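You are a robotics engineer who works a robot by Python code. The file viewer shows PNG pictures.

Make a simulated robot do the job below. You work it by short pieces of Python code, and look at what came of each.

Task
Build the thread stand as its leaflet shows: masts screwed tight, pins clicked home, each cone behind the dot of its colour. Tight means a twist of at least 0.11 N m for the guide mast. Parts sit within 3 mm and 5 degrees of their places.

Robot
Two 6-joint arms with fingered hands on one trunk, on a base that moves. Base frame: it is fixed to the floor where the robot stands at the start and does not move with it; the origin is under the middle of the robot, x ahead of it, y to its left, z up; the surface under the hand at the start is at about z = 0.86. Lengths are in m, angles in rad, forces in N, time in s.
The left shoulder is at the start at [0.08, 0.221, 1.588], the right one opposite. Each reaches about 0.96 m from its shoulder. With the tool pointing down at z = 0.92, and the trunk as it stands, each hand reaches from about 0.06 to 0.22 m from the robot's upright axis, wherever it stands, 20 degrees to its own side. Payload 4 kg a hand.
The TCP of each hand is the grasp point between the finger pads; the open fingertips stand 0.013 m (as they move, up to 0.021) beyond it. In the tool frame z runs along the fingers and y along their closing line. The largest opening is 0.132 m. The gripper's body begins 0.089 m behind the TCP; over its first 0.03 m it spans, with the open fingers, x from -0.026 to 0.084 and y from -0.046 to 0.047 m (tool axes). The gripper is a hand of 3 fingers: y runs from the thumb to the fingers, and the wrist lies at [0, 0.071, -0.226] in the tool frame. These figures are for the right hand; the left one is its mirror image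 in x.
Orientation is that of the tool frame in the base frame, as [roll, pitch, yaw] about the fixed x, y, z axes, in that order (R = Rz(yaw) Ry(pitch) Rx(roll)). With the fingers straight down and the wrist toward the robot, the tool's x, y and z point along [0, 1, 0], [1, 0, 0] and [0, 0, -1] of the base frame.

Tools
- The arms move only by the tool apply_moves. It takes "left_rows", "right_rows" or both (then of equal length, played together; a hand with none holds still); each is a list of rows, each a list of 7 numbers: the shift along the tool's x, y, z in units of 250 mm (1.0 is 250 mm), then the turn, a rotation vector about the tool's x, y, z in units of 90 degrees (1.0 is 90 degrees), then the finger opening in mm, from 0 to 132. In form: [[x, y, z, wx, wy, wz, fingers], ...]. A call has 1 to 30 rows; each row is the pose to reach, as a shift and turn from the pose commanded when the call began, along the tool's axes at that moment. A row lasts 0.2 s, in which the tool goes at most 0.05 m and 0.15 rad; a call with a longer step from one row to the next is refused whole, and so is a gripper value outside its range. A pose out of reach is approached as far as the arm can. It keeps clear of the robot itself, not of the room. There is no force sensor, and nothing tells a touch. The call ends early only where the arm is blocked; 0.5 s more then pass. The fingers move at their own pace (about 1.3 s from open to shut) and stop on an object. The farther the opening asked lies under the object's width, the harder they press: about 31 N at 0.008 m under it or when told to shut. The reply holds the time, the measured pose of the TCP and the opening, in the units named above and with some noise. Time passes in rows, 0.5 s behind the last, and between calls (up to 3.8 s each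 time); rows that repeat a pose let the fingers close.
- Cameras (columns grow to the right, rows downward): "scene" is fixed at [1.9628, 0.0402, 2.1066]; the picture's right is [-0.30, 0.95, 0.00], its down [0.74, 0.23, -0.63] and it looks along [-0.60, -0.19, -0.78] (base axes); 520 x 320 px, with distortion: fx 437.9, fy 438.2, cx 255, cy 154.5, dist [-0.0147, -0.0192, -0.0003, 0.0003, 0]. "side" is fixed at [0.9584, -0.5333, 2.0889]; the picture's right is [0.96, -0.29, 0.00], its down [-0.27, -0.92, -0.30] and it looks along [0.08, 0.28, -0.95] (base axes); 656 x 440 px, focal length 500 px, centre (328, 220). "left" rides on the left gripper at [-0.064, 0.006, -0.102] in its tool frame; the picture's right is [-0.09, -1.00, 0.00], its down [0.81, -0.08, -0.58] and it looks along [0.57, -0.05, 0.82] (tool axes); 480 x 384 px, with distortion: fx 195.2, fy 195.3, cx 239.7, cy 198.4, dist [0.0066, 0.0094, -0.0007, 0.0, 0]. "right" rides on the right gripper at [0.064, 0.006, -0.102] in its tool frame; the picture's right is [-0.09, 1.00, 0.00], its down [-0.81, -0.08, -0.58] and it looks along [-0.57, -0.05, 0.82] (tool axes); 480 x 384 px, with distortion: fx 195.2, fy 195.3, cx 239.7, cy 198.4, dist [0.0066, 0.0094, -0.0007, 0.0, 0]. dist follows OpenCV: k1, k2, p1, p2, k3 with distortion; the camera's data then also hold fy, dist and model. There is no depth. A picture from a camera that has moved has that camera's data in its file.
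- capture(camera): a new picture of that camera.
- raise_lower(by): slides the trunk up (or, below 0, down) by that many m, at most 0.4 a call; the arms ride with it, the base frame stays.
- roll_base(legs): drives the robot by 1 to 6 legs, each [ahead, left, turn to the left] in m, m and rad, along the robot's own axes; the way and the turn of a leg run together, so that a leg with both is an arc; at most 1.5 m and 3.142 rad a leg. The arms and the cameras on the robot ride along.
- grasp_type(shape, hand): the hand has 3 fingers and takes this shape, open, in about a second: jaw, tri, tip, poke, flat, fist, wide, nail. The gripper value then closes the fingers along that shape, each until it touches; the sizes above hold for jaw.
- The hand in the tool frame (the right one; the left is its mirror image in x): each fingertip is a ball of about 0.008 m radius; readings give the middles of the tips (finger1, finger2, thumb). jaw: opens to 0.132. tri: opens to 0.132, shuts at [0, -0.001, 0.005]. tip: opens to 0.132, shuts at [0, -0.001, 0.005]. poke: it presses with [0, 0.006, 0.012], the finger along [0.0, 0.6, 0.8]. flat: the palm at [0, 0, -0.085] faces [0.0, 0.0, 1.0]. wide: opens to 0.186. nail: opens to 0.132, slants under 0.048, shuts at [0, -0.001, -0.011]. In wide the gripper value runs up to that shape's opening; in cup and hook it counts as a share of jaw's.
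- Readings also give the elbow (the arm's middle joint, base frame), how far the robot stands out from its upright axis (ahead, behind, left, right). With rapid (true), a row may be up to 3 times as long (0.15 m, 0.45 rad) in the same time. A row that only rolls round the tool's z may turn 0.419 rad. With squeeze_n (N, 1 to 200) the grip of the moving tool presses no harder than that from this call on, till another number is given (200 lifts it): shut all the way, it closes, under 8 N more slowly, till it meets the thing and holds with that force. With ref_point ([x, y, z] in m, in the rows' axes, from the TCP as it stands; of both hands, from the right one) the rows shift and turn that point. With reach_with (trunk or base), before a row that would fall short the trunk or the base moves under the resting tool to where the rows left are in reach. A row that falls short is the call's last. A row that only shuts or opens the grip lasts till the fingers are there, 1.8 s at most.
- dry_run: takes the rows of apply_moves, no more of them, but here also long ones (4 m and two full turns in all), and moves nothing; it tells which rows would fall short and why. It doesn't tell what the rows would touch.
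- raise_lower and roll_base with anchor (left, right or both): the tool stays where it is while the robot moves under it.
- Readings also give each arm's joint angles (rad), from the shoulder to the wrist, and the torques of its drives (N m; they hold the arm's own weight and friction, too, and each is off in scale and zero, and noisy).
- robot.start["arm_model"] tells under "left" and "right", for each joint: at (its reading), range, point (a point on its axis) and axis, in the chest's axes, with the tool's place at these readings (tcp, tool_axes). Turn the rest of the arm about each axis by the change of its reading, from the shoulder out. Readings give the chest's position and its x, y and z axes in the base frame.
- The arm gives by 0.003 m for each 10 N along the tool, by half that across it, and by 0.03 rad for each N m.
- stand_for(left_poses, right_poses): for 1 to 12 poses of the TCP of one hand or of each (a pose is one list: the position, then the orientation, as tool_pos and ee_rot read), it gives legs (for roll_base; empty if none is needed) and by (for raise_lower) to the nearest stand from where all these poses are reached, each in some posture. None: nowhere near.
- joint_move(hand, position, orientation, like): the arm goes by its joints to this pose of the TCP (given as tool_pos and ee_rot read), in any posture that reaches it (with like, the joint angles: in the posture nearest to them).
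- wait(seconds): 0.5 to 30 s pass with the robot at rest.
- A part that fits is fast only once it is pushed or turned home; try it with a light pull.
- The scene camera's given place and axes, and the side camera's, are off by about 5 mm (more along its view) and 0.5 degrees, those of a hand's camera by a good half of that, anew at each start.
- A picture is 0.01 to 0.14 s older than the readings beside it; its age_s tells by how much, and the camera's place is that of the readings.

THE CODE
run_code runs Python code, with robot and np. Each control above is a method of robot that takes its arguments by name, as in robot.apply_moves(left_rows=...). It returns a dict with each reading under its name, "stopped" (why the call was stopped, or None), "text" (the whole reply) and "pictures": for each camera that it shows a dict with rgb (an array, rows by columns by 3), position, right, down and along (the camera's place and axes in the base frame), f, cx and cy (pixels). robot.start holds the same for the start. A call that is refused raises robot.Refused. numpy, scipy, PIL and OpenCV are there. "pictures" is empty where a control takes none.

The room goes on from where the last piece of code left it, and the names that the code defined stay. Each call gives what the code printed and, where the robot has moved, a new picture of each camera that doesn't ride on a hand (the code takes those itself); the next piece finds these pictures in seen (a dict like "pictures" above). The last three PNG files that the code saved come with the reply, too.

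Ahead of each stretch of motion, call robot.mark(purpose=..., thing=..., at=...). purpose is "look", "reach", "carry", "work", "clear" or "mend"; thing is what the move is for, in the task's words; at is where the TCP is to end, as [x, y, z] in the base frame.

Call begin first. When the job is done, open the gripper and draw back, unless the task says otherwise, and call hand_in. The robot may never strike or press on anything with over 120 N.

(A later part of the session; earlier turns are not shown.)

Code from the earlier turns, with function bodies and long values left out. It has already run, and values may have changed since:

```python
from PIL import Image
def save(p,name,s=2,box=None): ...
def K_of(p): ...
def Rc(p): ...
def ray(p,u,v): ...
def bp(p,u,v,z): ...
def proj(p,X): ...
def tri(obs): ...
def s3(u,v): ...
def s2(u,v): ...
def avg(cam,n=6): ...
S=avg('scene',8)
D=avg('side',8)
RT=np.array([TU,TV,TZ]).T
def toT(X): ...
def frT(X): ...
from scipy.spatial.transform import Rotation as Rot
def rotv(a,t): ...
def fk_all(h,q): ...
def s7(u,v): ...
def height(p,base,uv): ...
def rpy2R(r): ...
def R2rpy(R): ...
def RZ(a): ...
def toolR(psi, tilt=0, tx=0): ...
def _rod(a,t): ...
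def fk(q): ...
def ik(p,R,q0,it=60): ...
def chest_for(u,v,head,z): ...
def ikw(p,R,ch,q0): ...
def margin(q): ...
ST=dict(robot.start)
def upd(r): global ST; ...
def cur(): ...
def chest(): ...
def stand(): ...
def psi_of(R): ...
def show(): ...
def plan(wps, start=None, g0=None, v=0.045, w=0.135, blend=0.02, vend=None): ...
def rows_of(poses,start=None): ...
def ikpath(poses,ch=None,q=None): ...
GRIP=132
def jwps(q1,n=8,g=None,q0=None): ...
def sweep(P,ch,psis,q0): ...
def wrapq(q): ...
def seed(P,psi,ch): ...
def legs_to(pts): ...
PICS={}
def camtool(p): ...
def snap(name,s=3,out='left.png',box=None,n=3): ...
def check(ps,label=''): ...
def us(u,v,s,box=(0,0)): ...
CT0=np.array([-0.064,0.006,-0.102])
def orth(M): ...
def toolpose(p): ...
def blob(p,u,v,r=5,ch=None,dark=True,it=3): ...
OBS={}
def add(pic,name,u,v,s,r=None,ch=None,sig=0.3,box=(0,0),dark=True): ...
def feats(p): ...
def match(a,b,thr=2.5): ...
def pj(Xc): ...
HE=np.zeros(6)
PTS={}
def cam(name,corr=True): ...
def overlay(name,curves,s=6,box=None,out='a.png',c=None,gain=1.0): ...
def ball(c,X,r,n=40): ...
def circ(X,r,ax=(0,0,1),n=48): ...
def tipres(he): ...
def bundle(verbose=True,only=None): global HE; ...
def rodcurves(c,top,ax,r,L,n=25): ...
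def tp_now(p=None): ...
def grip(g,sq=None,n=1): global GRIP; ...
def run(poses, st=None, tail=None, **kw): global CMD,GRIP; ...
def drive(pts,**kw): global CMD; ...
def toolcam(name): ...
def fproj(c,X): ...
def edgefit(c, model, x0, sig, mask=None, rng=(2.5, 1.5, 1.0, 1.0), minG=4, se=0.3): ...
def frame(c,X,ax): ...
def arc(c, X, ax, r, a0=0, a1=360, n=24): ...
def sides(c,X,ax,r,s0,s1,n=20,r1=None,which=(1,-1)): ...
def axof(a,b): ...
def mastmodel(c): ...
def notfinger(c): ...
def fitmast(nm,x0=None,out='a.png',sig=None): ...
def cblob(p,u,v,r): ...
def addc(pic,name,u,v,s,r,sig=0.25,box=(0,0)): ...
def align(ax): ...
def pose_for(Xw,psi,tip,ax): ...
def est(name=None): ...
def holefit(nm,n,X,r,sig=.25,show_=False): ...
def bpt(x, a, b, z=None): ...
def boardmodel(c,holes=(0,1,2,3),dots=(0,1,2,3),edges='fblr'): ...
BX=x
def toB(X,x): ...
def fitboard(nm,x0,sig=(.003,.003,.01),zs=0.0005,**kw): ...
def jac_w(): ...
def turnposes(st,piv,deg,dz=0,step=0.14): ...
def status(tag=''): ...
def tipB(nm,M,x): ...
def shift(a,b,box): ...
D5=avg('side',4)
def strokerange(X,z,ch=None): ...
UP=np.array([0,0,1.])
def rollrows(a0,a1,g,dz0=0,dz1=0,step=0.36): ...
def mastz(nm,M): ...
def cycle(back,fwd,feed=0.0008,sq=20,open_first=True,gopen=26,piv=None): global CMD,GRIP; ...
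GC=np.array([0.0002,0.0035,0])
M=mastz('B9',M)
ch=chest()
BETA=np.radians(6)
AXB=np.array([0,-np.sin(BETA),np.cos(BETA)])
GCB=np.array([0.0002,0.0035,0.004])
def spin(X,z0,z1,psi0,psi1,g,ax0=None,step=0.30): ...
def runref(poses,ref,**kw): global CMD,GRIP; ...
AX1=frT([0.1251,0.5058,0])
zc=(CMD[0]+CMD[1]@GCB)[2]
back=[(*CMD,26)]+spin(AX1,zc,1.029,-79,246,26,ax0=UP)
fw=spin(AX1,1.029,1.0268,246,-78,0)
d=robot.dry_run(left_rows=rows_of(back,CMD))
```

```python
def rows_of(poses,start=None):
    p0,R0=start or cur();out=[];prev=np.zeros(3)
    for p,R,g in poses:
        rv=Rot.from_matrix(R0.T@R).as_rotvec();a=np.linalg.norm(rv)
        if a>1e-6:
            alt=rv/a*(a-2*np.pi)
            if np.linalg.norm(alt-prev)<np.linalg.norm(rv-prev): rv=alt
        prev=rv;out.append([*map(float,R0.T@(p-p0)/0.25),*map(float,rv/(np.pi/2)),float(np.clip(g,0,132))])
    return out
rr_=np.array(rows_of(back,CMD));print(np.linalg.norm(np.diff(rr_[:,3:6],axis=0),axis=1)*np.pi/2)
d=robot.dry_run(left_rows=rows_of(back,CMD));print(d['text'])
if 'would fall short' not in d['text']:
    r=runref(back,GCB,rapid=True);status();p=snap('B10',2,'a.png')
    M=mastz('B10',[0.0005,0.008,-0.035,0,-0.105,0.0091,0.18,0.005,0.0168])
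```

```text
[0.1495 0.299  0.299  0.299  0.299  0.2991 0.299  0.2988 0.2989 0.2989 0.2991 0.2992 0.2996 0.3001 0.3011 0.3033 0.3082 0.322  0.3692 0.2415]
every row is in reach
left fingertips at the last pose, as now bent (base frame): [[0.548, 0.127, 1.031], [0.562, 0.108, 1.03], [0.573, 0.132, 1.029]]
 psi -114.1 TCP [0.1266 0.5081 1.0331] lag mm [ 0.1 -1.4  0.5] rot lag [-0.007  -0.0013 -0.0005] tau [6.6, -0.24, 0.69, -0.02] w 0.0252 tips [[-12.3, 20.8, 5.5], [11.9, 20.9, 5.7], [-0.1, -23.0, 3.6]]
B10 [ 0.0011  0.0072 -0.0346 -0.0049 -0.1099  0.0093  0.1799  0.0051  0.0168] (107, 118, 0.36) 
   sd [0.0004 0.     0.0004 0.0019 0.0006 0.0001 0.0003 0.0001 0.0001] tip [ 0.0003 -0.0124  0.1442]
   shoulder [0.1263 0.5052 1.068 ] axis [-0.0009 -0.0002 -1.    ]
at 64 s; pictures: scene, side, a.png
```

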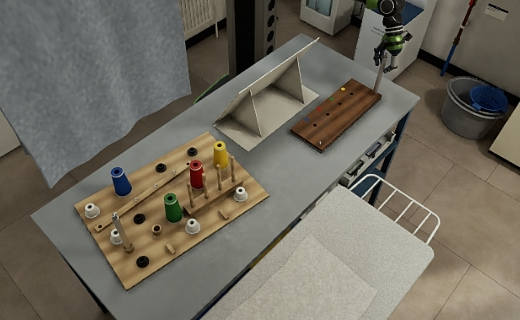

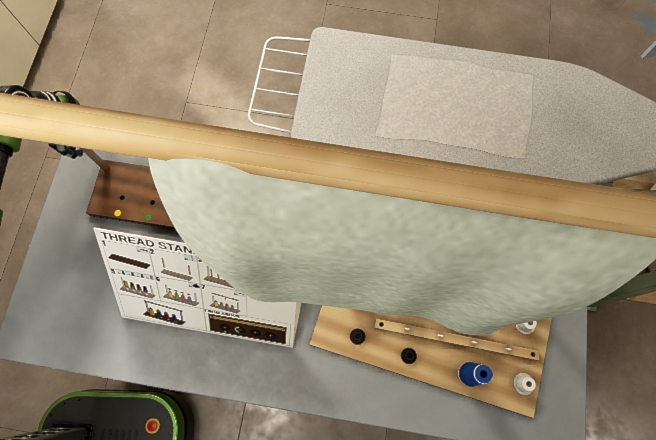

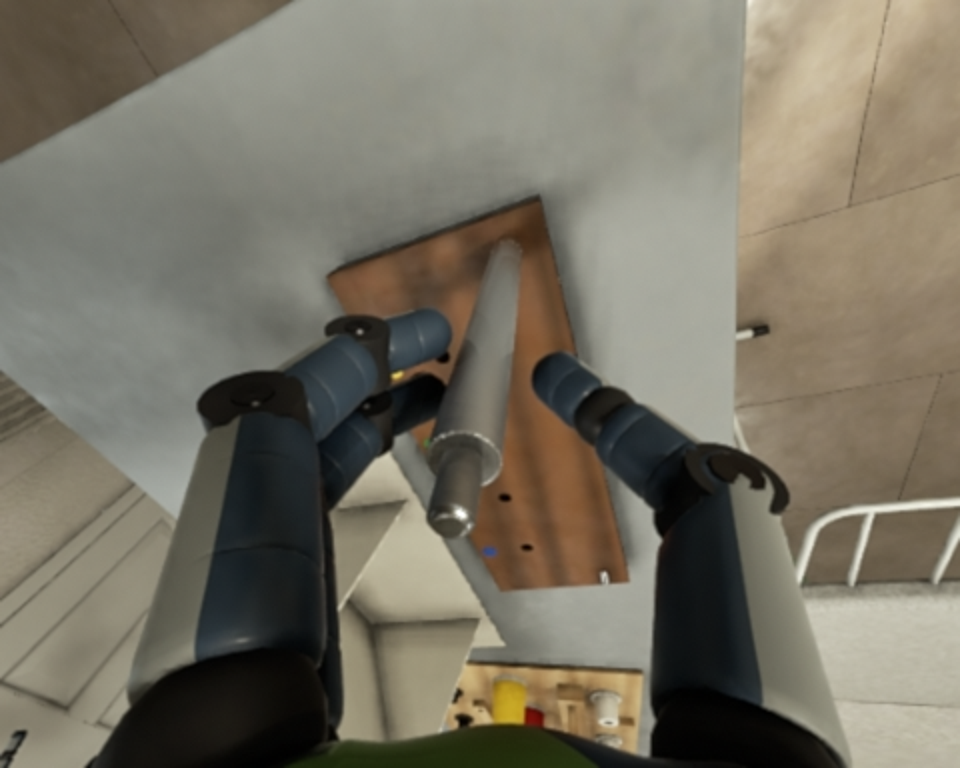

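```python
fw=[(*CMD,0)]+spin(AX1,1.029,1.0268,246,-78,0)
r=runref(fw,GCB,rapid=True,squeeze_n=20);status();p=snap('B11',2,'a.png');M=mastz('B11',M)
```

```text
psi -78.4 TCP [0.125  0.5101 1.0324] lag mm [0.9 0.5 2. ] rot lag [-0.0029  0.0045 -0.0078] tau [6.0, -0.36, -0.34, -0.21] w 0.0063 tips [[-12.2, 12.0, 5.2], [11.4, 7.7, 3.7], [-0.4, -12.1, 3.6]]
B11 [ 0.0008  0.0072 -0.0348  0.0073 -0.1095  0.0093  0.1799  0.0051  0.0168] (89, 118, 0.26) 
   sd [0.0004 0.     0.0004 0.0018 0.0005 0.0001 0.0003 0.     0.0001] tip [ 0.0021 -0.0124  0.144 ]
   shoulder [0.1269 0.5061 1.0666] axis [ 0.0007  0.0026 -1.    ]
at 69 s; pictures: scene, side, a.png
```

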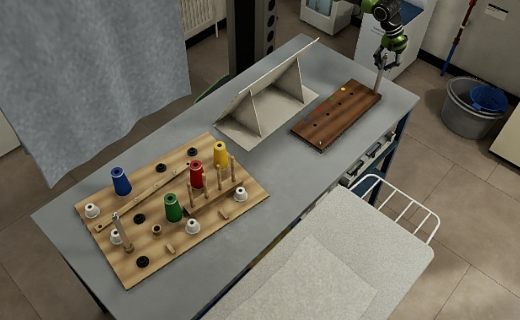

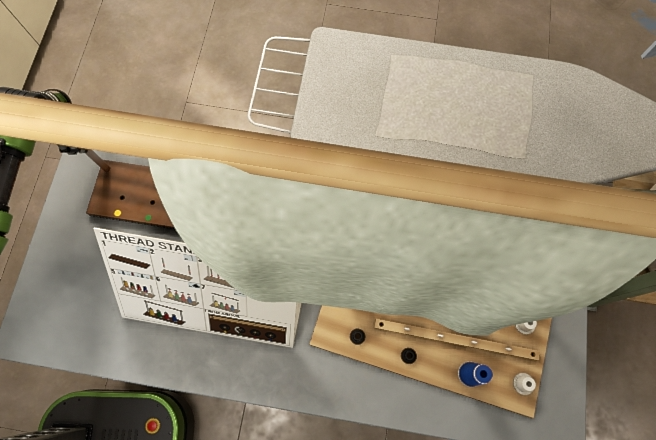

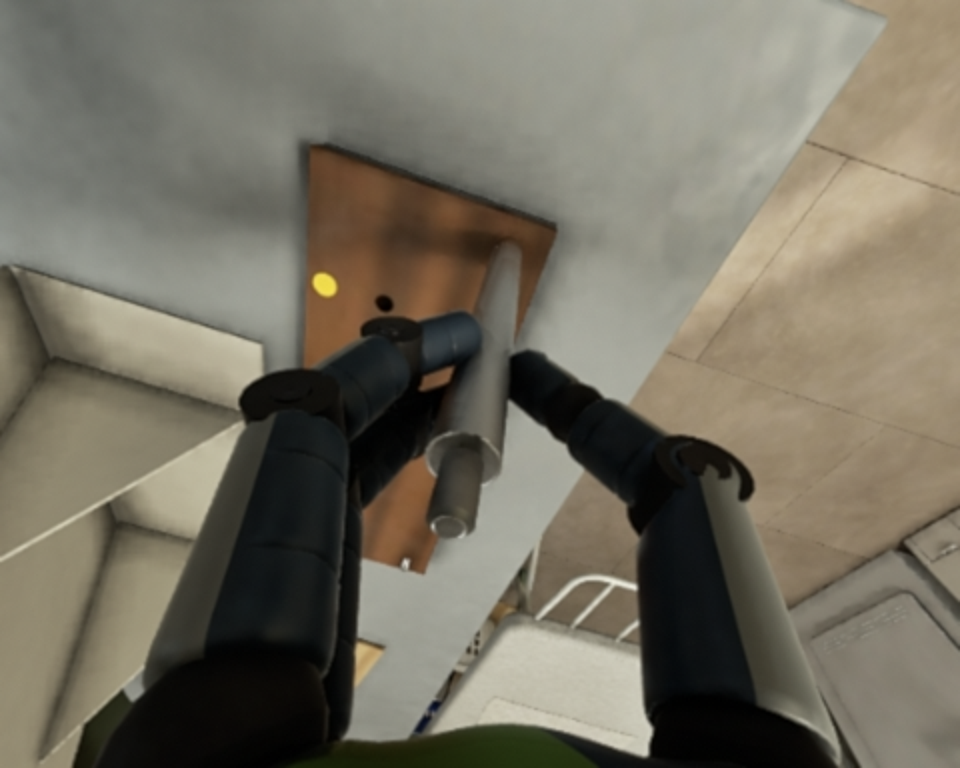

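```python
def longstroke(X,nm,feed=0.0017,psi0=-78,psi1=246,psi2=-78,sq=20,dz=0):
    global M
    zc=(CMD[0]+CMD[1]@GCB)[2]
    runref([(*CMD,26)]+spin(X,zc,zc+dz,psi0,psi1,26),GCB,rapid=True);zc+=dz
    runref([(*CMD,0)]+spin(X,zc,zc-feed,psi1,psi2,0),GCB,rapid=True,squeeze_n=sq);status();snap(nm,2,'a.png');M=mastz(nm,M)
longstroke(AX1,'B12',dz=0.001)
print('corner',shift(PICS['B11'],PICS['B12'],(265,100,290,128)),'dot',shift(PICS['B11'],PICS['B12'],(150,130,175,155)),'peg',shift(PICS['B11'],PICS['B12'],(210,245,242,275)))
```

```text
psi -78.3 TCP [0.1248 0.5092 1.0307] lag mm [ 0.7 -0.4  1. ] rot lag [-0.0003  0.002  -0.0049] tau [6.38, -0.32, -0.32, -0.08] w 0.0101 tips [[-12.2, 12.1, 6.0], [11.6, 8.8, 3.6], [-0.1, -12.2, 3.1]]
B12 [ 0.0011  0.0072 -0.0346  0.0042 -0.1075  0.0093  0.1799  0.0051  0.0167] (89, 118, 0.19) 
   sd [0.0004 0.     0.0004 0.0019 0.0005 0.0001 0.0003 0.     0.0001] tip [ 0.0018 -0.0121  0.1442]
   shoulder [0.127  0.5053 1.0653] axis [ 0.0015  0.0024 -1.    ]
corner [-0.49 -0.12] dot [-0.89 -0.3 ] peg [0.04 0.52]
at 81 s; pictures: scene, side, a.png
```

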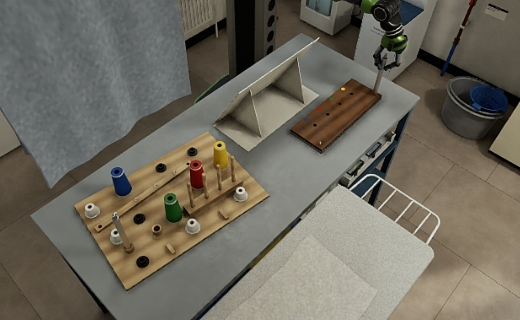

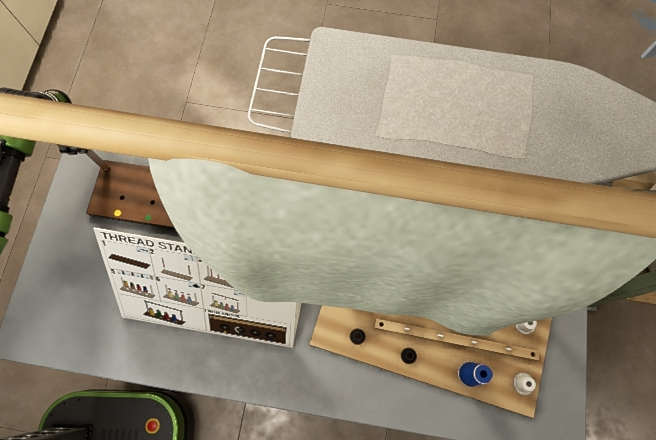

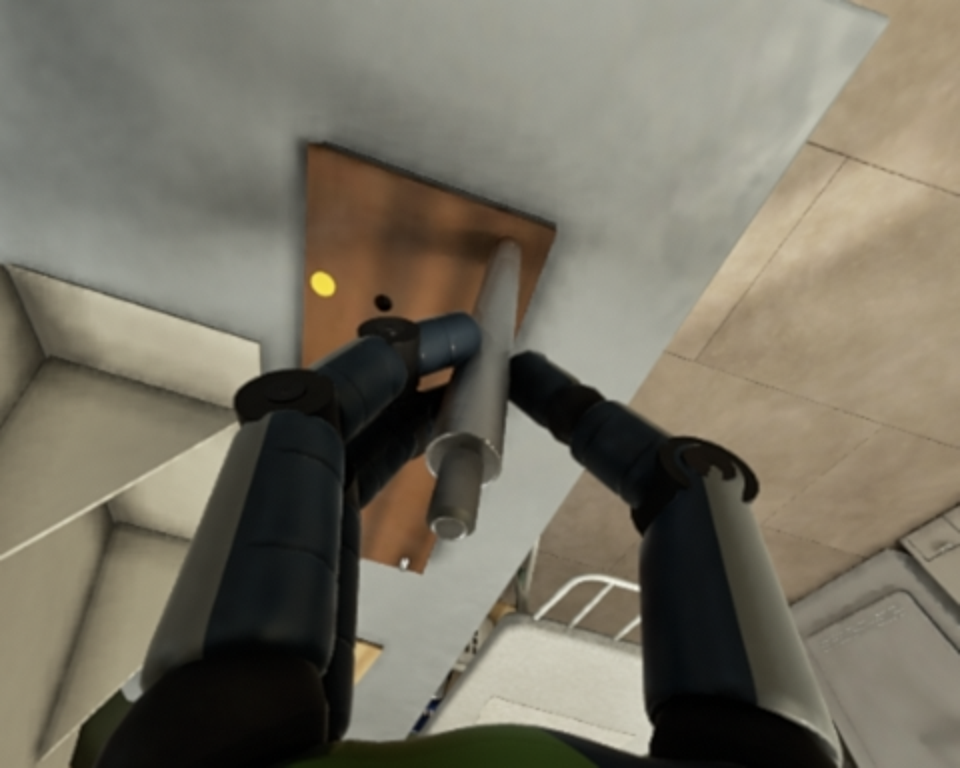

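```python
def camfit(nm,edges='bf',holes=(0,),dots=(0,),extra=None,rng=(3,2,1,1)):
    # camera pose from the base board (fixed), with the readings as prior
    c=cam(nm);bm=boardmodel(c,holes,dots,edges)(BX);o=c['position']
    def m(y):
        Rr=Rot.from_rotvec(y[3:]).as_matrix();return [((a-o-y[:3])@Rr+o,b@Rr) for a,b in bm]
    y,sd,info=edgefit(c,m,np.zeros(6),[.0007]*3+[.0015]*3,notfinger(c),rng=rng)
    Rr=Rot.from_rotvec(y[3:]).as_matrix();q=dict(c);Rk=Rr@Rc(c);q.update(position=o+y[:3],right=Rk[:,0],down=Rk[:,1],along=Rk[:,2],R=Rr@c['R']);q['t']=q['position']-q['R']@(CT0+HE[:3])
    return q,y,sd,info
def shoulder_z(nm,X,z0,**kw):
    q,y,sd,info=camfit(nm,**kw);mm=mastmodel(q)
    def m(x):
        ax=np.array([0,0,-1.]);P_=np.array([X[0]+x[1],X[1]+x[2],x[0]]);r,rp,hp=0.0092,0.005,0.0168
        return [arc(q,P_,ax,r,-130,130,24)]+sides(q,P_,ax,rp,-hp+.002,-0.004,6)+[arc(q,P_-ax*hp,ax,rp,100,260,10)]+sides(q,P_,ax,r,0.004,0.17,40)
    x,s2_,inf=edgefit(q,m,[z0,0,0],[.003,.0004,.0004],notfinger(q),rng=(3,2,1,1));print(nm,'z %.4f'%x[0],'dxy',(x[1:]*1000).round(1),'sd',s2_[0].round(4),inf,'cam corr',(y[:3]*1000).round(1),info);return x[0]
AXf=frT([0.126,0.5056,0])
for nm,z in [('B4',1.072),('B5',1.072),('B6',1.071),('B7',1.07),('B8',1.069),('B9',1.068),('B10',1.068),('B11',1.0666),('B12',1.0653)]: shoulder_z(nm,AXf,z)
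D6=avg('side',6);S6=avg('scene',6)
f=lambda P_,b,n=500: np.array(Image.fromarray(np.clip(255*(P_['rgb']/255.)**(1/1.4),0,255).astype(np.uint8)).crop(b).resize((n,n),Image.BICUBIC))
Image.fromarray(np.vstack([np.hstack([f(D5,(92,155,117,180)),f(D6,(92,155,117,180)),f(S6,(362,78,387,103))]),np.hstack([f(PICS['B6'],(228,105,258,135)),f(PICS['B10'],(238,108,268,138)),f(PICS['B12'],(238,108,268,138))])])).save('a.png')
```

```text
B4 z 1.0700 dxy [-0.4  0.5] sd 0.0002 (91, 126, 0.32) cam corr [-0.8  0.1 -0. ] (63, 112, 0.28)
B5 z 1.0694 dxy [-0.5  0.3] sd 0.0002 (89, 126, 0.28) cam corr [ 0.2  0.6 -0.1] (56, 112, 0.26)
B6 z 1.0696 dxy [-0.1  0.6] sd 0.0002 (120, 126, 0.29) cam corr [-0.6 -0.2 -0.2] (58, 112, 0.19)
B7 z 1.0688 dxy [-0.4  0.4] sd 0.0002 (94, 126, 0.32) cam corr [-0.7 -0.1 -0. ] (61, 112, 0.26)
B8 z 1.0688 dxy [-0.6  0.6] sd 0.0002 (94, 126, 0.31) cam corr [-0.3  0.2 -0.2] (62, 112, 0.28)
B9 z 1.0679 dxy [-0.4  0.6] sd 0.0002 (86, 126, 0.23) cam corr [-0.8 -0.3  0.4] (62, 112, 0.26)
B10 z 1.0662 dxy [-0.7 -1.7] sd 0.0001 (114, 126, 0.37) cam corr [ 0.1 -2.  -2.4] (54, 112, 0.37)
B11 z 1.0675 dxy [-0.7  0.2] sd 0.0001 (92, 126, 0.29) cam corr [-0.9 -0.2 -0. ] (53, 112, 0.28)
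B12 z 1.0660 dxy [-0.7  0.1] sd 0.0002 (91, 126, 0.27) cam corr [-0.6  0.3 -0.3] (53, 112, 0.27)
at 81 s; pictures: a.png
```

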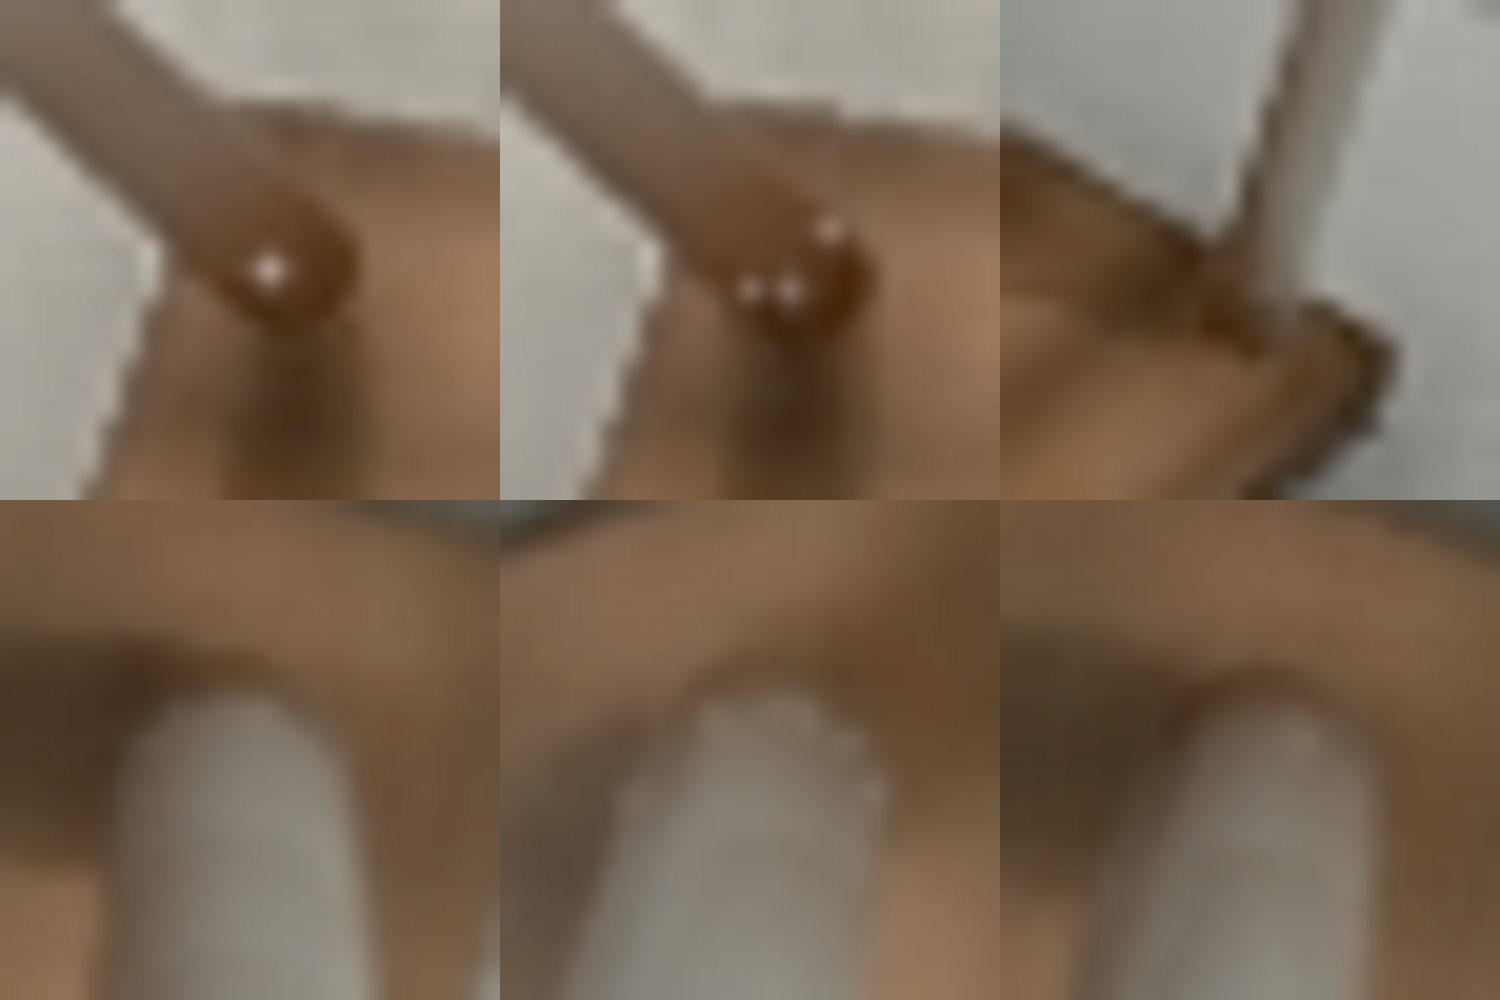

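```python
SIDE={'B12':D6}
def after(nm,prev,X,box=(92,155,117,180)):
    shoulder_z(nm,X,toT(cam(nm)['t']+cam(nm)['R']@M[:3])[2]);SIDE[nm]=avg('side',4)
    print('   peg shift',shift(PICS[prev],PICS[nm],(210,245,242,275)),'bg',shift(PICS[prev],PICS[nm],(265,100,290,128)))
longstroke(AX1,'B13',feed=0.0013,dz=0.0003);after('B13','B12',AXf)
longstroke(AX1,'B14',feed=0.0013,dz=0.0003);after('B14','B13',AXf)
Image.fromarray(np.hstack([f(SIDE[k],(92,155,117,180),400) for k in ('B12','B13','B14')])).save('a.png')
```

```text
psi -78.3 TCP [0.1253 0.5105 1.0302] lag mm [1.2 0.9 1.5] rot lag [ 0.0017  0.0024 -0.0059] tau [6.38, -0.54, -0.36, -0.28] w 0.0069 tips [[-12.1, 13.0, 5.0], [11.8, 8.4, 4.1], [0.1, -10.9, 4.0]]
B13 [ 0.0008  0.008  -0.0349 -0.0004 -0.1081  0.0093  0.1798  0.0051  0.0169] (86, 118, 0.3) 
   sd [0.0004 0.     0.0004 0.0019 0.0005 0.0001 0.0003 0.0001 0.0001] tip [ 0.0007 -0.0113  0.1439]
   shoulder [0.1273 0.5061 1.0646] axis [-0.0033  0.0034 -1.    ]
B13 z 1.0652 dxy [-0.6  0.1] sd 0.0001 (90, 126, 0.35) cam corr [-0.8 -0.3 -0.5] (48, 112, 0.29)
   peg shift [-1.82 -0.47] bg [-0.51 -0.1 ]
 psi -77.8 TCP [0.1262 0.5113 1.0298] lag mm [2.1 1.8 2.1] rot lag [-0.0031  0.0055  0.0032] tau [5.63, -0.28, -0.39, -0.39] w 0.0072 tips [[-11.7, 15.5, 4.6], [11.6, 0.3, 2.4], [-0.5, -7.8, 1.8]]
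B14 [ 0.0004  0.0105 -0.0339  0.0025 -0.1113  0.0094  0.1798  0.0052  0.0169] (81, 118, 0.27) 
   sd [0.0004 0.     0.0005 0.002  0.0005 0.0001 0.0003 0.0001 0.0001] tip [ 0.0009 -0.0094  0.1448]
   shoulder [0.1275 0.5041 1.064 ] axis [-0.0043  0.004  -1.    ]
B14 z 1.0643 dxy [-0.2 -0.5] sd 0.0002 (82, 126, 0.45) cam corr [-0.   0.8 -0.3] (53, 112, 0.27)
   peg shift [-5.63 -3.56] bg [-1.64 -0.3 ]
at 103 s; pictures: scene, side, a.png
```

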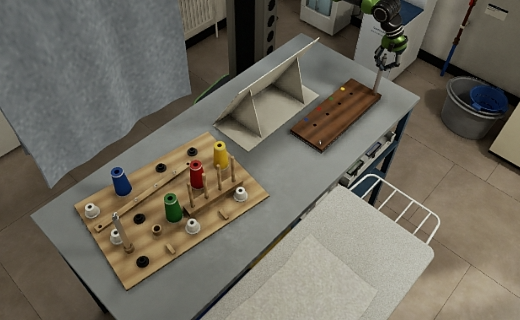

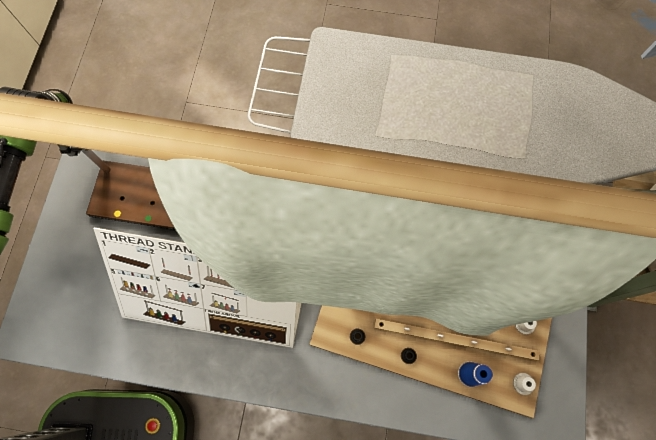

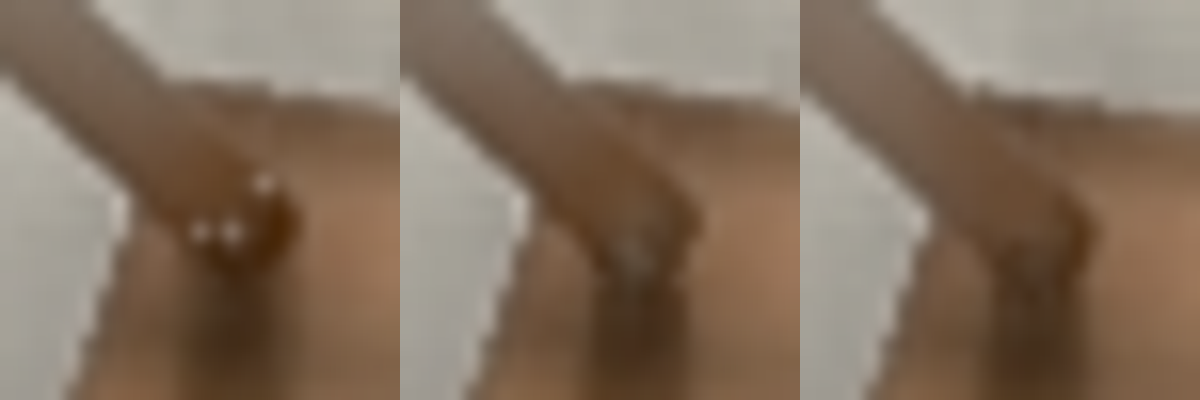

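```python
for k in ('B12','B13','B14'): print(k,'side ydot',shift(D,SIDE[k],(108,203,128,220)),'gdot',shift(D,SIDE[k],(140,209,156,224)),'corner',shift(D,SIDE[k],(80,205,100,222)))
S7=avg('scene',4)
for P_ in (S6,S7): print('scene far corner',shift(S,P_,(310,138,332,158)),'dots',shift(S,P_,(298,100,330,130)),'tray',shift(S,P_,(230,170,275,205)))
Image.fromarray(np.hstack([f(PICS['B13'],(170,100,330,290),700),f(PICS['B14'],(170,100,330,290),700)])).save('a.png')
```

```text
B12 side ydot [ 0.03 -0.09] gdot [0.09 0.16] corner [0.07 0.4 ]
B13 side ydot [ 0.04 -0.02] gdot [0.05 0.13] corner [0.08 0.51]
B14 side ydot [-0.09  0.43] gdot None corner [-0.14  1.15]
scene far corner [-0.02 -0.06] dots [0.01 0.01] tray [-0.  0.]
scene far corner [-0.09 -0.17] dots [-0.04 -0.06] tray [-0.01 -0.  ]
at 103 s; pictures: a.png
```

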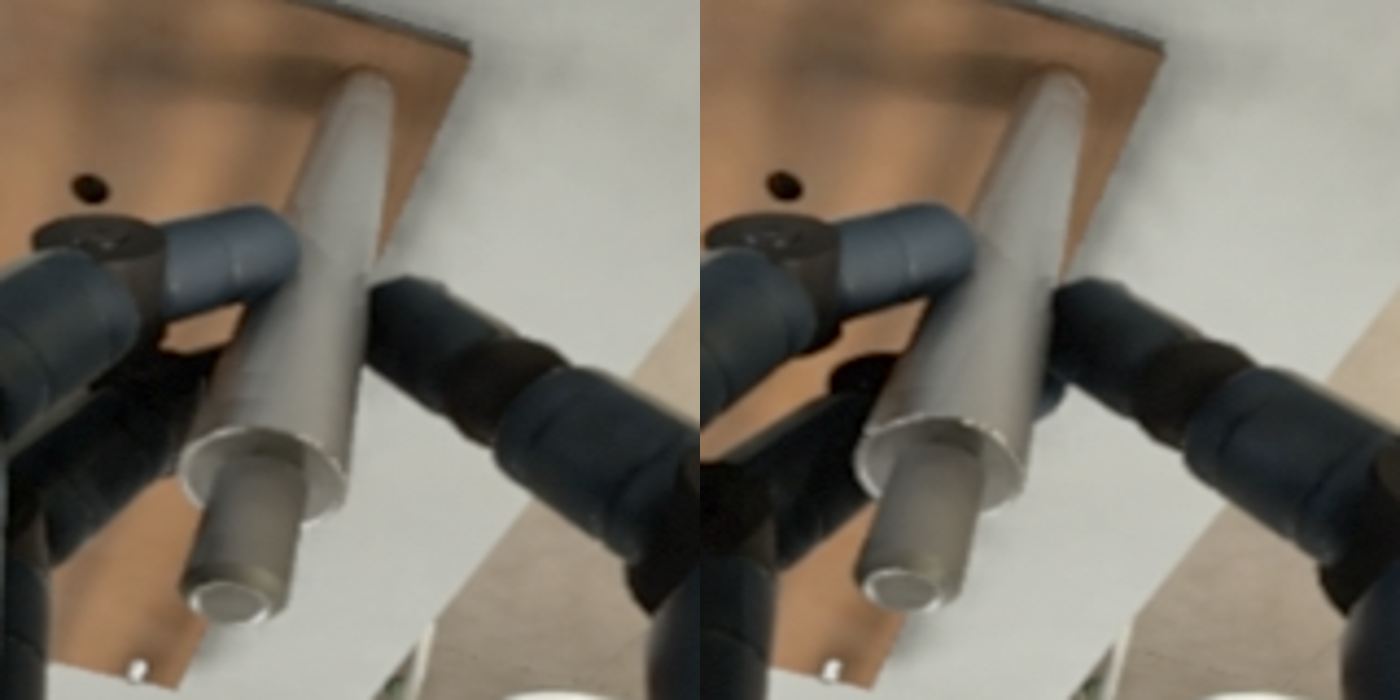

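```python
def readings(n=3):
    L=[ST]+[upd(robot.wait(seconds=0.5)) for _ in range(n-1)]
    tau=np.array([s['left_joint torques'] for s in L]);e=np.array([Rot.from_matrix(rpy2R(s['left_ee_rot'])@CMD[1].T).as_rotvec()@RT for s in L]);d=np.array([(np.array(s['left_tool_pos'])-CMD[0])@RT for s in L])
    print('  tau',tau.mean(0).round(2),'sd',tau.std(0).round(2)[3:],'rotlag',e.mean(0).round(4),'lag',(d.mean(0)*1000).round(1));return tau.mean(0),e.mean(0),d.mean(0)
zc=(CMD[0]+CMD[1]@GCB)[2]
AX1=frT([0.1255,0.5047,0])
runref([(*CMD,26)]+spin(AX1,zc,zc+0.001,-78,-48,26,step=0.14),GCB);status();snap('B15',2,'a.png');M=mastz('B15',M)
SIDE['B15']=avg('side',4);print(shift(D,SIDE['B15'],(108,203,128,220)))
print('mast at grip level (tool)',M[:3]+axof(*M[3:5])*(0.004-M[2]))
x=fitboard('B15',BX,edges='bf',holes=(0,),dots=(0,))
```

```text
psi -48.1 TCP [0.1248 0.5063 1.0307] lag mm [ 2.  -1.2  2. ] rot lag [ 0.0016  0.0014 -0.0025] tau [6.55, -0.63, 0.49, -0.04] w 0.0269 tips [[-11.4, 20.7, 4.8], [12.0, 21.3, 5.1], [0.2, -21.8, 4.6]]
B15 [ 0.0016  0.0082 -0.034  -0.0002 -0.1199  0.0093  0.1798  0.0052  0.0169] (59, 118, 0.42) 
   sd [0.0005 0.0001 0.0005 0.0025 0.0009 0.0001 0.0003 0.0001 0.0002] tip [ 0.0015 -0.0132  0.1445]
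   shoulder [0.1284 0.5041 1.0643] axis [-0.0112  0.0129 -0.9999]
[-0.11  0.35]
mast at grip level (tool) [0.0016 0.0037 0.0037]
B15 board [0.3054 0.4364 0.0131 0.8806] sd [0.0002 0.0001 0.0006] (63, 112, 0.26)
at 106 s; pictures: scene, side, a.png
```

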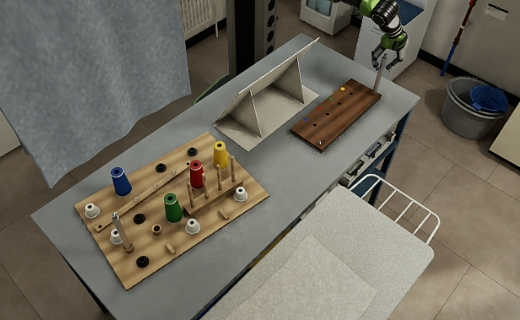

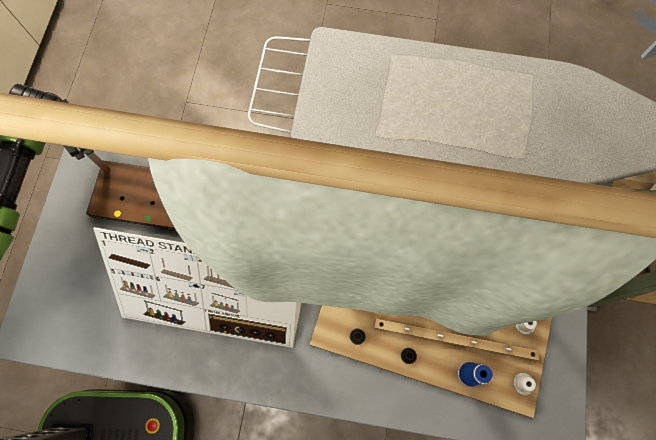

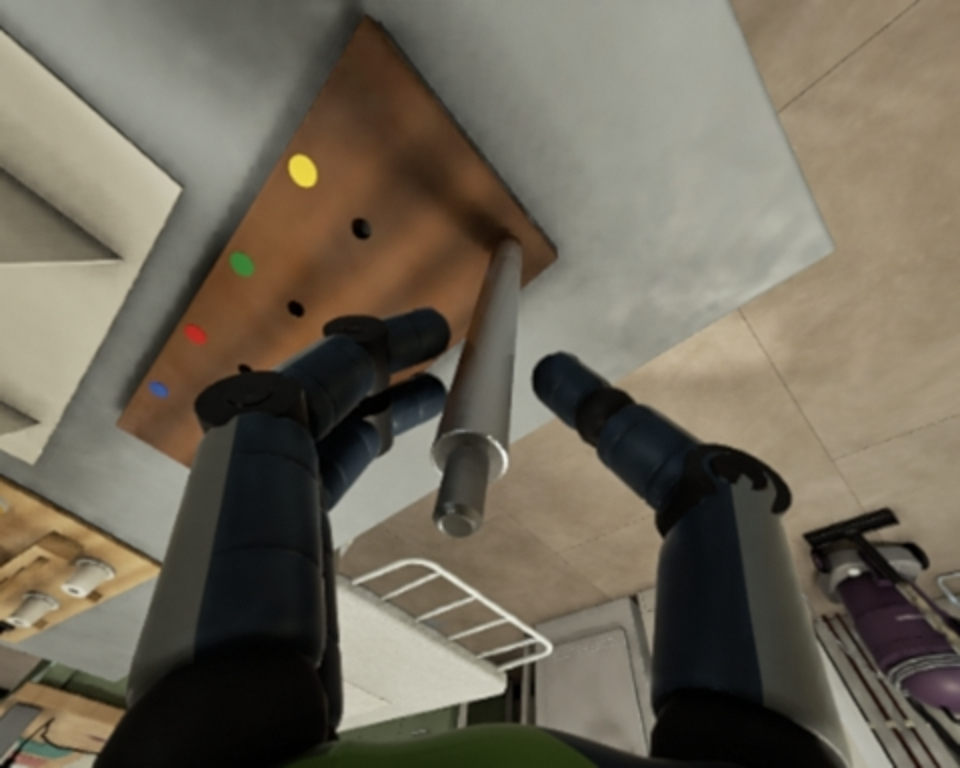

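```python
M=mastz('B15',[0.001,0.005,-0.034,0,-0.105,0.0093,0.18,0.0051,0.0168]);print('mast at grip level (tool)',M[:3]+axof(*M[3:5])*(0.004-M[2]))
zc=(CMD[0]+CMD[1]@GCB)[2]
runref([(*CMD,0)],GCB,squeeze_n=20);status();b0=readings(3);snap('B16',2,None);SIDE['B16']=avg('side',4)
runref(spin(AX1,zc,zc,-48,-78,0,step=0.1),GCB);status();b1=readings(3);snap('B17',2,None);SIDE['B17']=avg('side',4)
print('dtau',b1[0]-b0[0],'drot',b1[1]-b0[1]);print(shift(SIDE['B16'],SIDE['B17'],(108,203,128,220)))
Image.fromarray(np.vstack([np.hstack([f(SIDE[k],(92,155,117,180),400) for k in ('B15','B16','B17')]),np.hstack([f(PICS[k],(195,140,295,280),400) for k in ('B15','B16','B17')])])).save('a.png')
```

```text
B15 [ 0.0009  0.0059 -0.0344 -0.001  -0.1034  0.0093  0.18    0.0051  0.0168] (99, 118, 0.23) 
   sd [0.0004 0.     0.0004 0.002  0.0004 0.0001 0.0003 0.     0.0001] tip [ 0.0007 -0.0126  0.1447]
   shoulder [0.1263 0.5054 1.0644] axis [-0.001   0.0002 -1.    ]
mast at grip level (tool) [0.0008 0.002  0.0038]
 psi -48.1 TCP [0.1233 0.5072 1.0302] lag mm [ 0.6 -0.2  1.5] rot lag [-0.0005  0.0022 -0.0025] tau [7.17, -0.64, 0.45, -0.13] w 0.0093 tips [[-11.9, 13.0, 5.5], [12.2, 9.2, 3.5], [0.1, -13.2, 3.4]]
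  tau [ 2.32 19.94 -0.57  7.25 -0.63  0.45 -0.11] sd [0.16 0.01 0.02 0.02] rotlag [ 0.0007  0.0024 -0.0031] lag [ 0.6 -0.3  1.5]
 psi -77.6 TCP [0.1255 0.5088 1.029 ] lag mm [1.  0.3 0.3] rot lag [-0.0011  0.0008  0.0071] tau [7.41, -0.55, 0.65, -0.37] w 0.0078 tips [[-12.2, 13.6, 5.5], [11.9, 4.8, 4.3], [0.8, -11.8, 2.9]]
  tau [ 3.   19.9  -0.26  7.76 -0.68  0.74 -0.35] sd [0.43 0.09 0.06 0.04] rotlag [-0.0011  0.0008  0.0071] lag [1.  0.3 0.4]
dtau [ 0.6767 -0.04    0.3167  0.5167 -0.0433  0.29   -0.2367] drot [-0.0018 -0.0016  0.0103]
[-0.02  0.02]
at 111 s; pictures: scene, side, a.png
```

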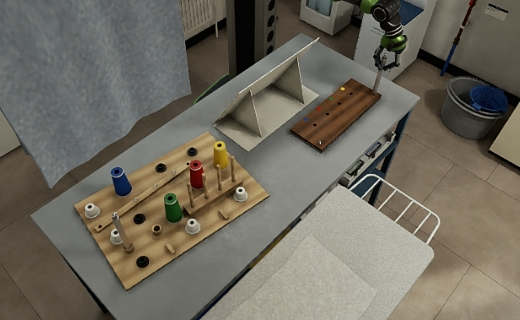

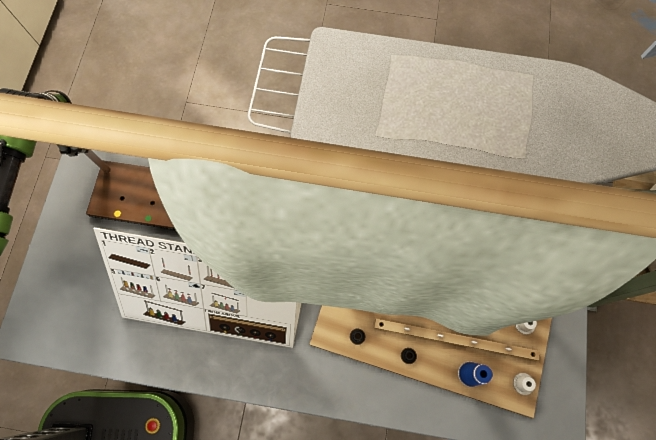

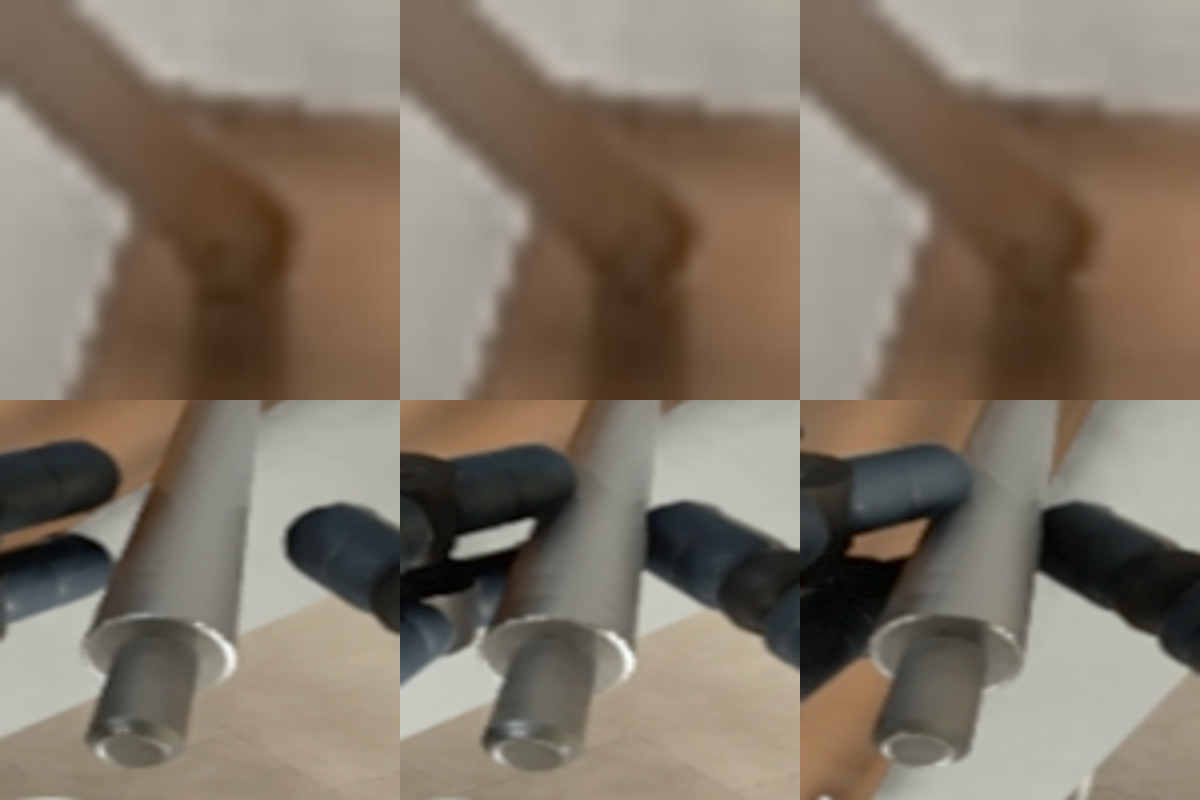

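```python
BETA=np.radians(5);AXP=np.array([0,-np.sin(BETA),np.cos(BETA)])
u0,v0,h0=stand();NS=(0.88,-0.335,8.5)
off=np.array([u0-NS[0],v0-NS[1],0])
robot.mark(purpose='clear',thing='guide mast',at=list(map(float,CMD[0]+[0,0,0.08])))
hov=pose_for(frT(np.array([1.2225,0.35,1.15])+off),-45,GCB,AXP)
ps=[(*CMD,40)]+plan([(CMD[0]+[0,0,0.095],CMD[1],45),(*hov,50)],start=CMD,g0=40,blend=0.03)
if check(ps):
    print(np.array([toT(p[0]) for p in ps]))
    run(ps,CMD);status()
    robot.mark(purpose='reach',thing='second guide mast',at=list(map(float,frT([1.2225,0.35,1.035]))))
    drive([NS]);show();p=snap('C1',2.5,'a.png')
```

```text
rows 12 ikerr 0.0000 margin 0.07 q4min 1.17 qend [ 0.7642  0.4869  0.      1.52   -0.6365 -1.8548 -1.9283]
[[0.1245 0.5085 1.0287]
 [0.1245 0.5085 1.0518]
 [0.1246 0.5084 1.0939]
 [0.1433 0.4999 1.125 ]
 [0.1814 0.4826 1.1293]
 [0.2195 0.4653 1.1331]
 [0.2577 0.4479 1.1369]
 [0.2958 0.4306 1.1407]
 [0.3339 0.4133 1.1444]
 [0.372  0.3959 1.1482]
 [0.4102 0.3786 1.152 ]
 [0.4273 0.3708 1.1537]]
 psi -45.0 TCP [0.428  0.3706 1.1535] lag mm [ 0.7 -0.3 -0.2] rot lag [-0.0024 -0.0009 -0.0008] tau [5.83, -0.55, 0.34, -0.12] w 0.0498 tips [[-12.2, 32.8, 5.0], [13.2, 31.9, 5.2], [0.0, -33.9, 4.0]]
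t 120.5 TCP(T) [1.2017 0.3561 1.1536] psi -44.6 z(T) [ 0.0637 -0.0657 -0.9958] grip 0.0498 stand [ 0.87  -0.337  9.086] chest z 1.5869
  q [0.773, 0.478, 0.0, 1.545, -0.63, -1.862, -1.944] tau [1.5, 19.0, -0.4, 6.07, -0.66, 0.54, -0.01]
at 121 s; pictures: scene, side, a.png
```

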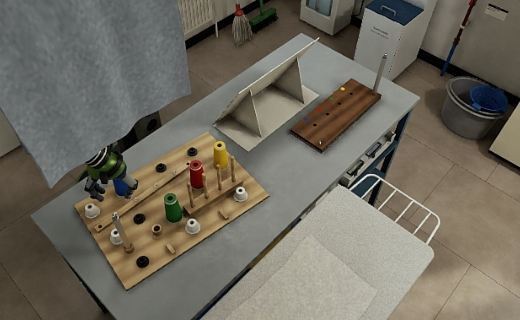

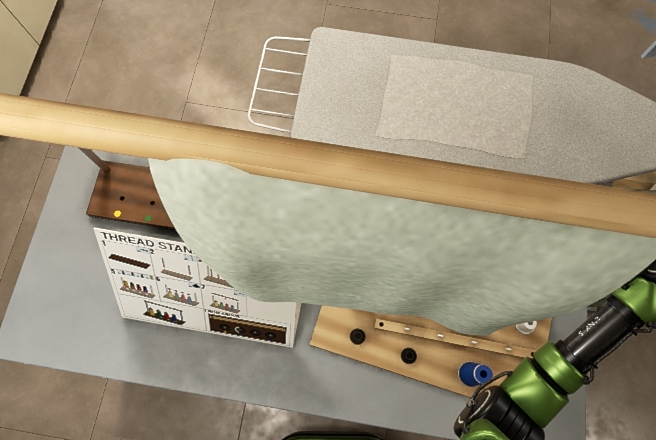

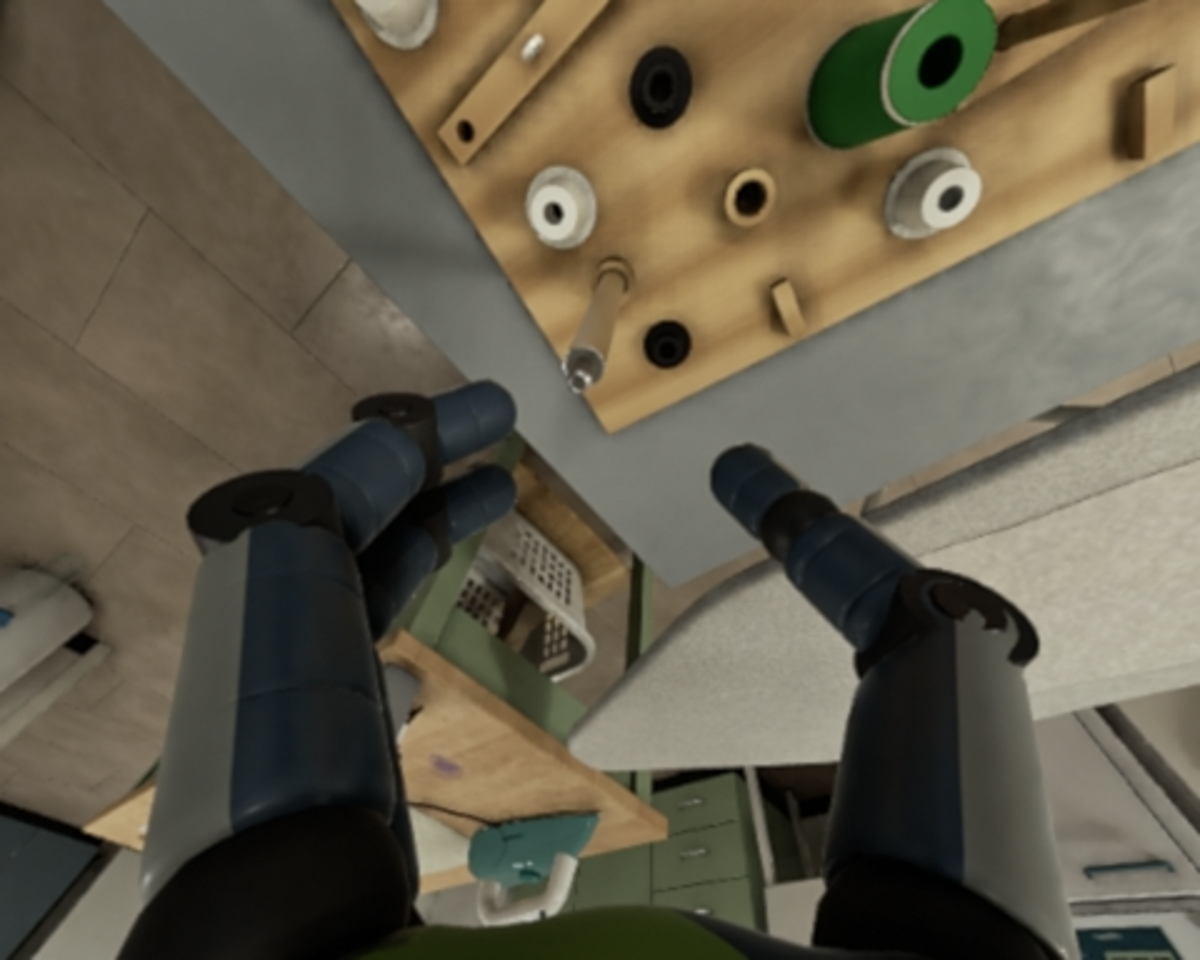

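```python
def trackpt(nm,n,kind,R_,X=None,maxd=3,ch=None):
    c=cam(nm);X=PTS[n] if X is None else X;uv=proj(c,X);Xc=(X-c['position'])@Rc(c)
    if Xc[2]<0.05: return
    r_=R_*195/Xc[2]*1.2+2.5
    if not(r_<uv[0]<479-r_ and r_<uv[1]<383-r_): return
    if kind=='c': u2=np.array(cblob(PICS[nm],*uv,r_))
    else:
        def m(x): return [arc(c,[x[0],x[1],X[2]],[0,0,-1],x[2],0,360,24)]
        x,sd,info=edgefit(c,m,[X[0],X[1],R_],[.003,.003,.0004],rng=(2.5,1.5,1,1));u2=proj(c,[x[0],x[1],X[2]])
        if info[0]<18 or info[2]>0.45: print(n,'bad',info,end='; ');return
    d=u2-uv;print(n,np.round(d,1),end='; ')
    if np.abs(d).max()<maxd: OBS[(nm,n)]=(*u2,.25)
for nm,ns in [('B3',['h1']),('B4',['h1','dy']),('B6',['h1','dy']),('B9',['h1','dy']),('B10',['h3','h4','db'])]:
    for n in ns:
        i={'1':0,'2':1,'3':2,'4':3,'y':0,'g':1,'r':2,'b':3}[n[1]]
        X=bpt(BX,-0.12+0.08*i,0 if n[0]=='h' else -0.0425)
        trackpt(nm,n,'c' if n[0]=='d' or nm=='B10' else 'e',0.008 if n[0]=='d' else 0.006,X)
    print(nm)
for n,R_ in [('grn',0.0075),('w3',0.0055),('w2',0.0055),('bar2',0.0055)]: trackpt('C1',n,'e',R_)
print()
bundle(only=['grn','w3','w2','h1','dy','h4'])
c=cam('C1')
def standmast(c,z):
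    def m(x):
        P_=np.array([x[0],x[1],x[2]]);ax=-axof(x[3],x[4]);r,rp,hp=0.009,0.005,0.0168
        return [arc(c,P_,ax,r,-120,120,16)]+sides(c,P_,ax,r,0.004,0.15,25)+[arc(c,P_-ax*hp,ax,rp,100,260,8)]
    return m
X0=bp(c,*us(584,365,2.5),1.0535);print(toT(X0))
x,sd,info=edgefit(c,standmast(c,0),[*X0,0,0],[.003,.003,.0005,.003,.003],notfinger(c));print(toT(x[:3]),x[3:],sd,info);M2=x
i1=overlay('C1',[a for a,_ in standmast(c,0)(x)],12,(215,95,265,165),None)
i2=overlay('A4',[a for a,_ in standmast(cam('A4'),0)(x)],8.4,(180,125,240,225),None)
Image.fromarray(np.hstack([i1,i2])).save('a.png')
```

```text
h1 [ 1.2 -1.7]; B3
h1 [-0.1  0.5]; dy [0.1 0.8]; B4
h1 [0.  0.1]; dy [0.2 0.4]; B6
h1 [0.3 0.1]; dy [0.6 0.4]; B9
h3 [0.2 0.3]; h4 [0.2 0.3]; db [0.2 0.7]; B10
grn [-0.4  1. ]; w3 [-0.4  0.7]; w2 [-0.1  0.6]; bar2 [-0.2  0.4]; 
HE [-0.0016  0.0031  0.0007 -0.0046  0.0071 -0.002 ] sd [0.0004 0.0003 0.0005 0.0012 0.002  0.0016] rms 0.65 prior rms 0.41 tips 0.8
dy [0.1859 0.3936 0.8809] sd [0.0005 0.0009 0.0021] res 0.2
grn [1.0497 0.3575 0.9732] sd [0.0004 0.0004 0.0007] res 0.8
h1 [0.1852 0.4358 0.8806] sd [0.0004 0.0006 0.0021] res 0.8
h4 [0.426  0.4382 0.8803] sd [0.0017 0.0014 0.0024] res 0.2
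w2 [1.0376 0.4333 0.9032] sd [0.0005 0.0006 0.0011] res 2.2
w3 [1.2238 0.2922 0.9031] sd [0.0006 0.0005 0.0008] res 0.6
[1.2219 0.3491 1.0535]
[1.2238 0.3499 1.0532] [-0.0005 -0.0019] [0.0002 0.0001 0.0005 0.0029 0.0014] (62, 74, 0.3)
at 121 s; pictures: a.png
```

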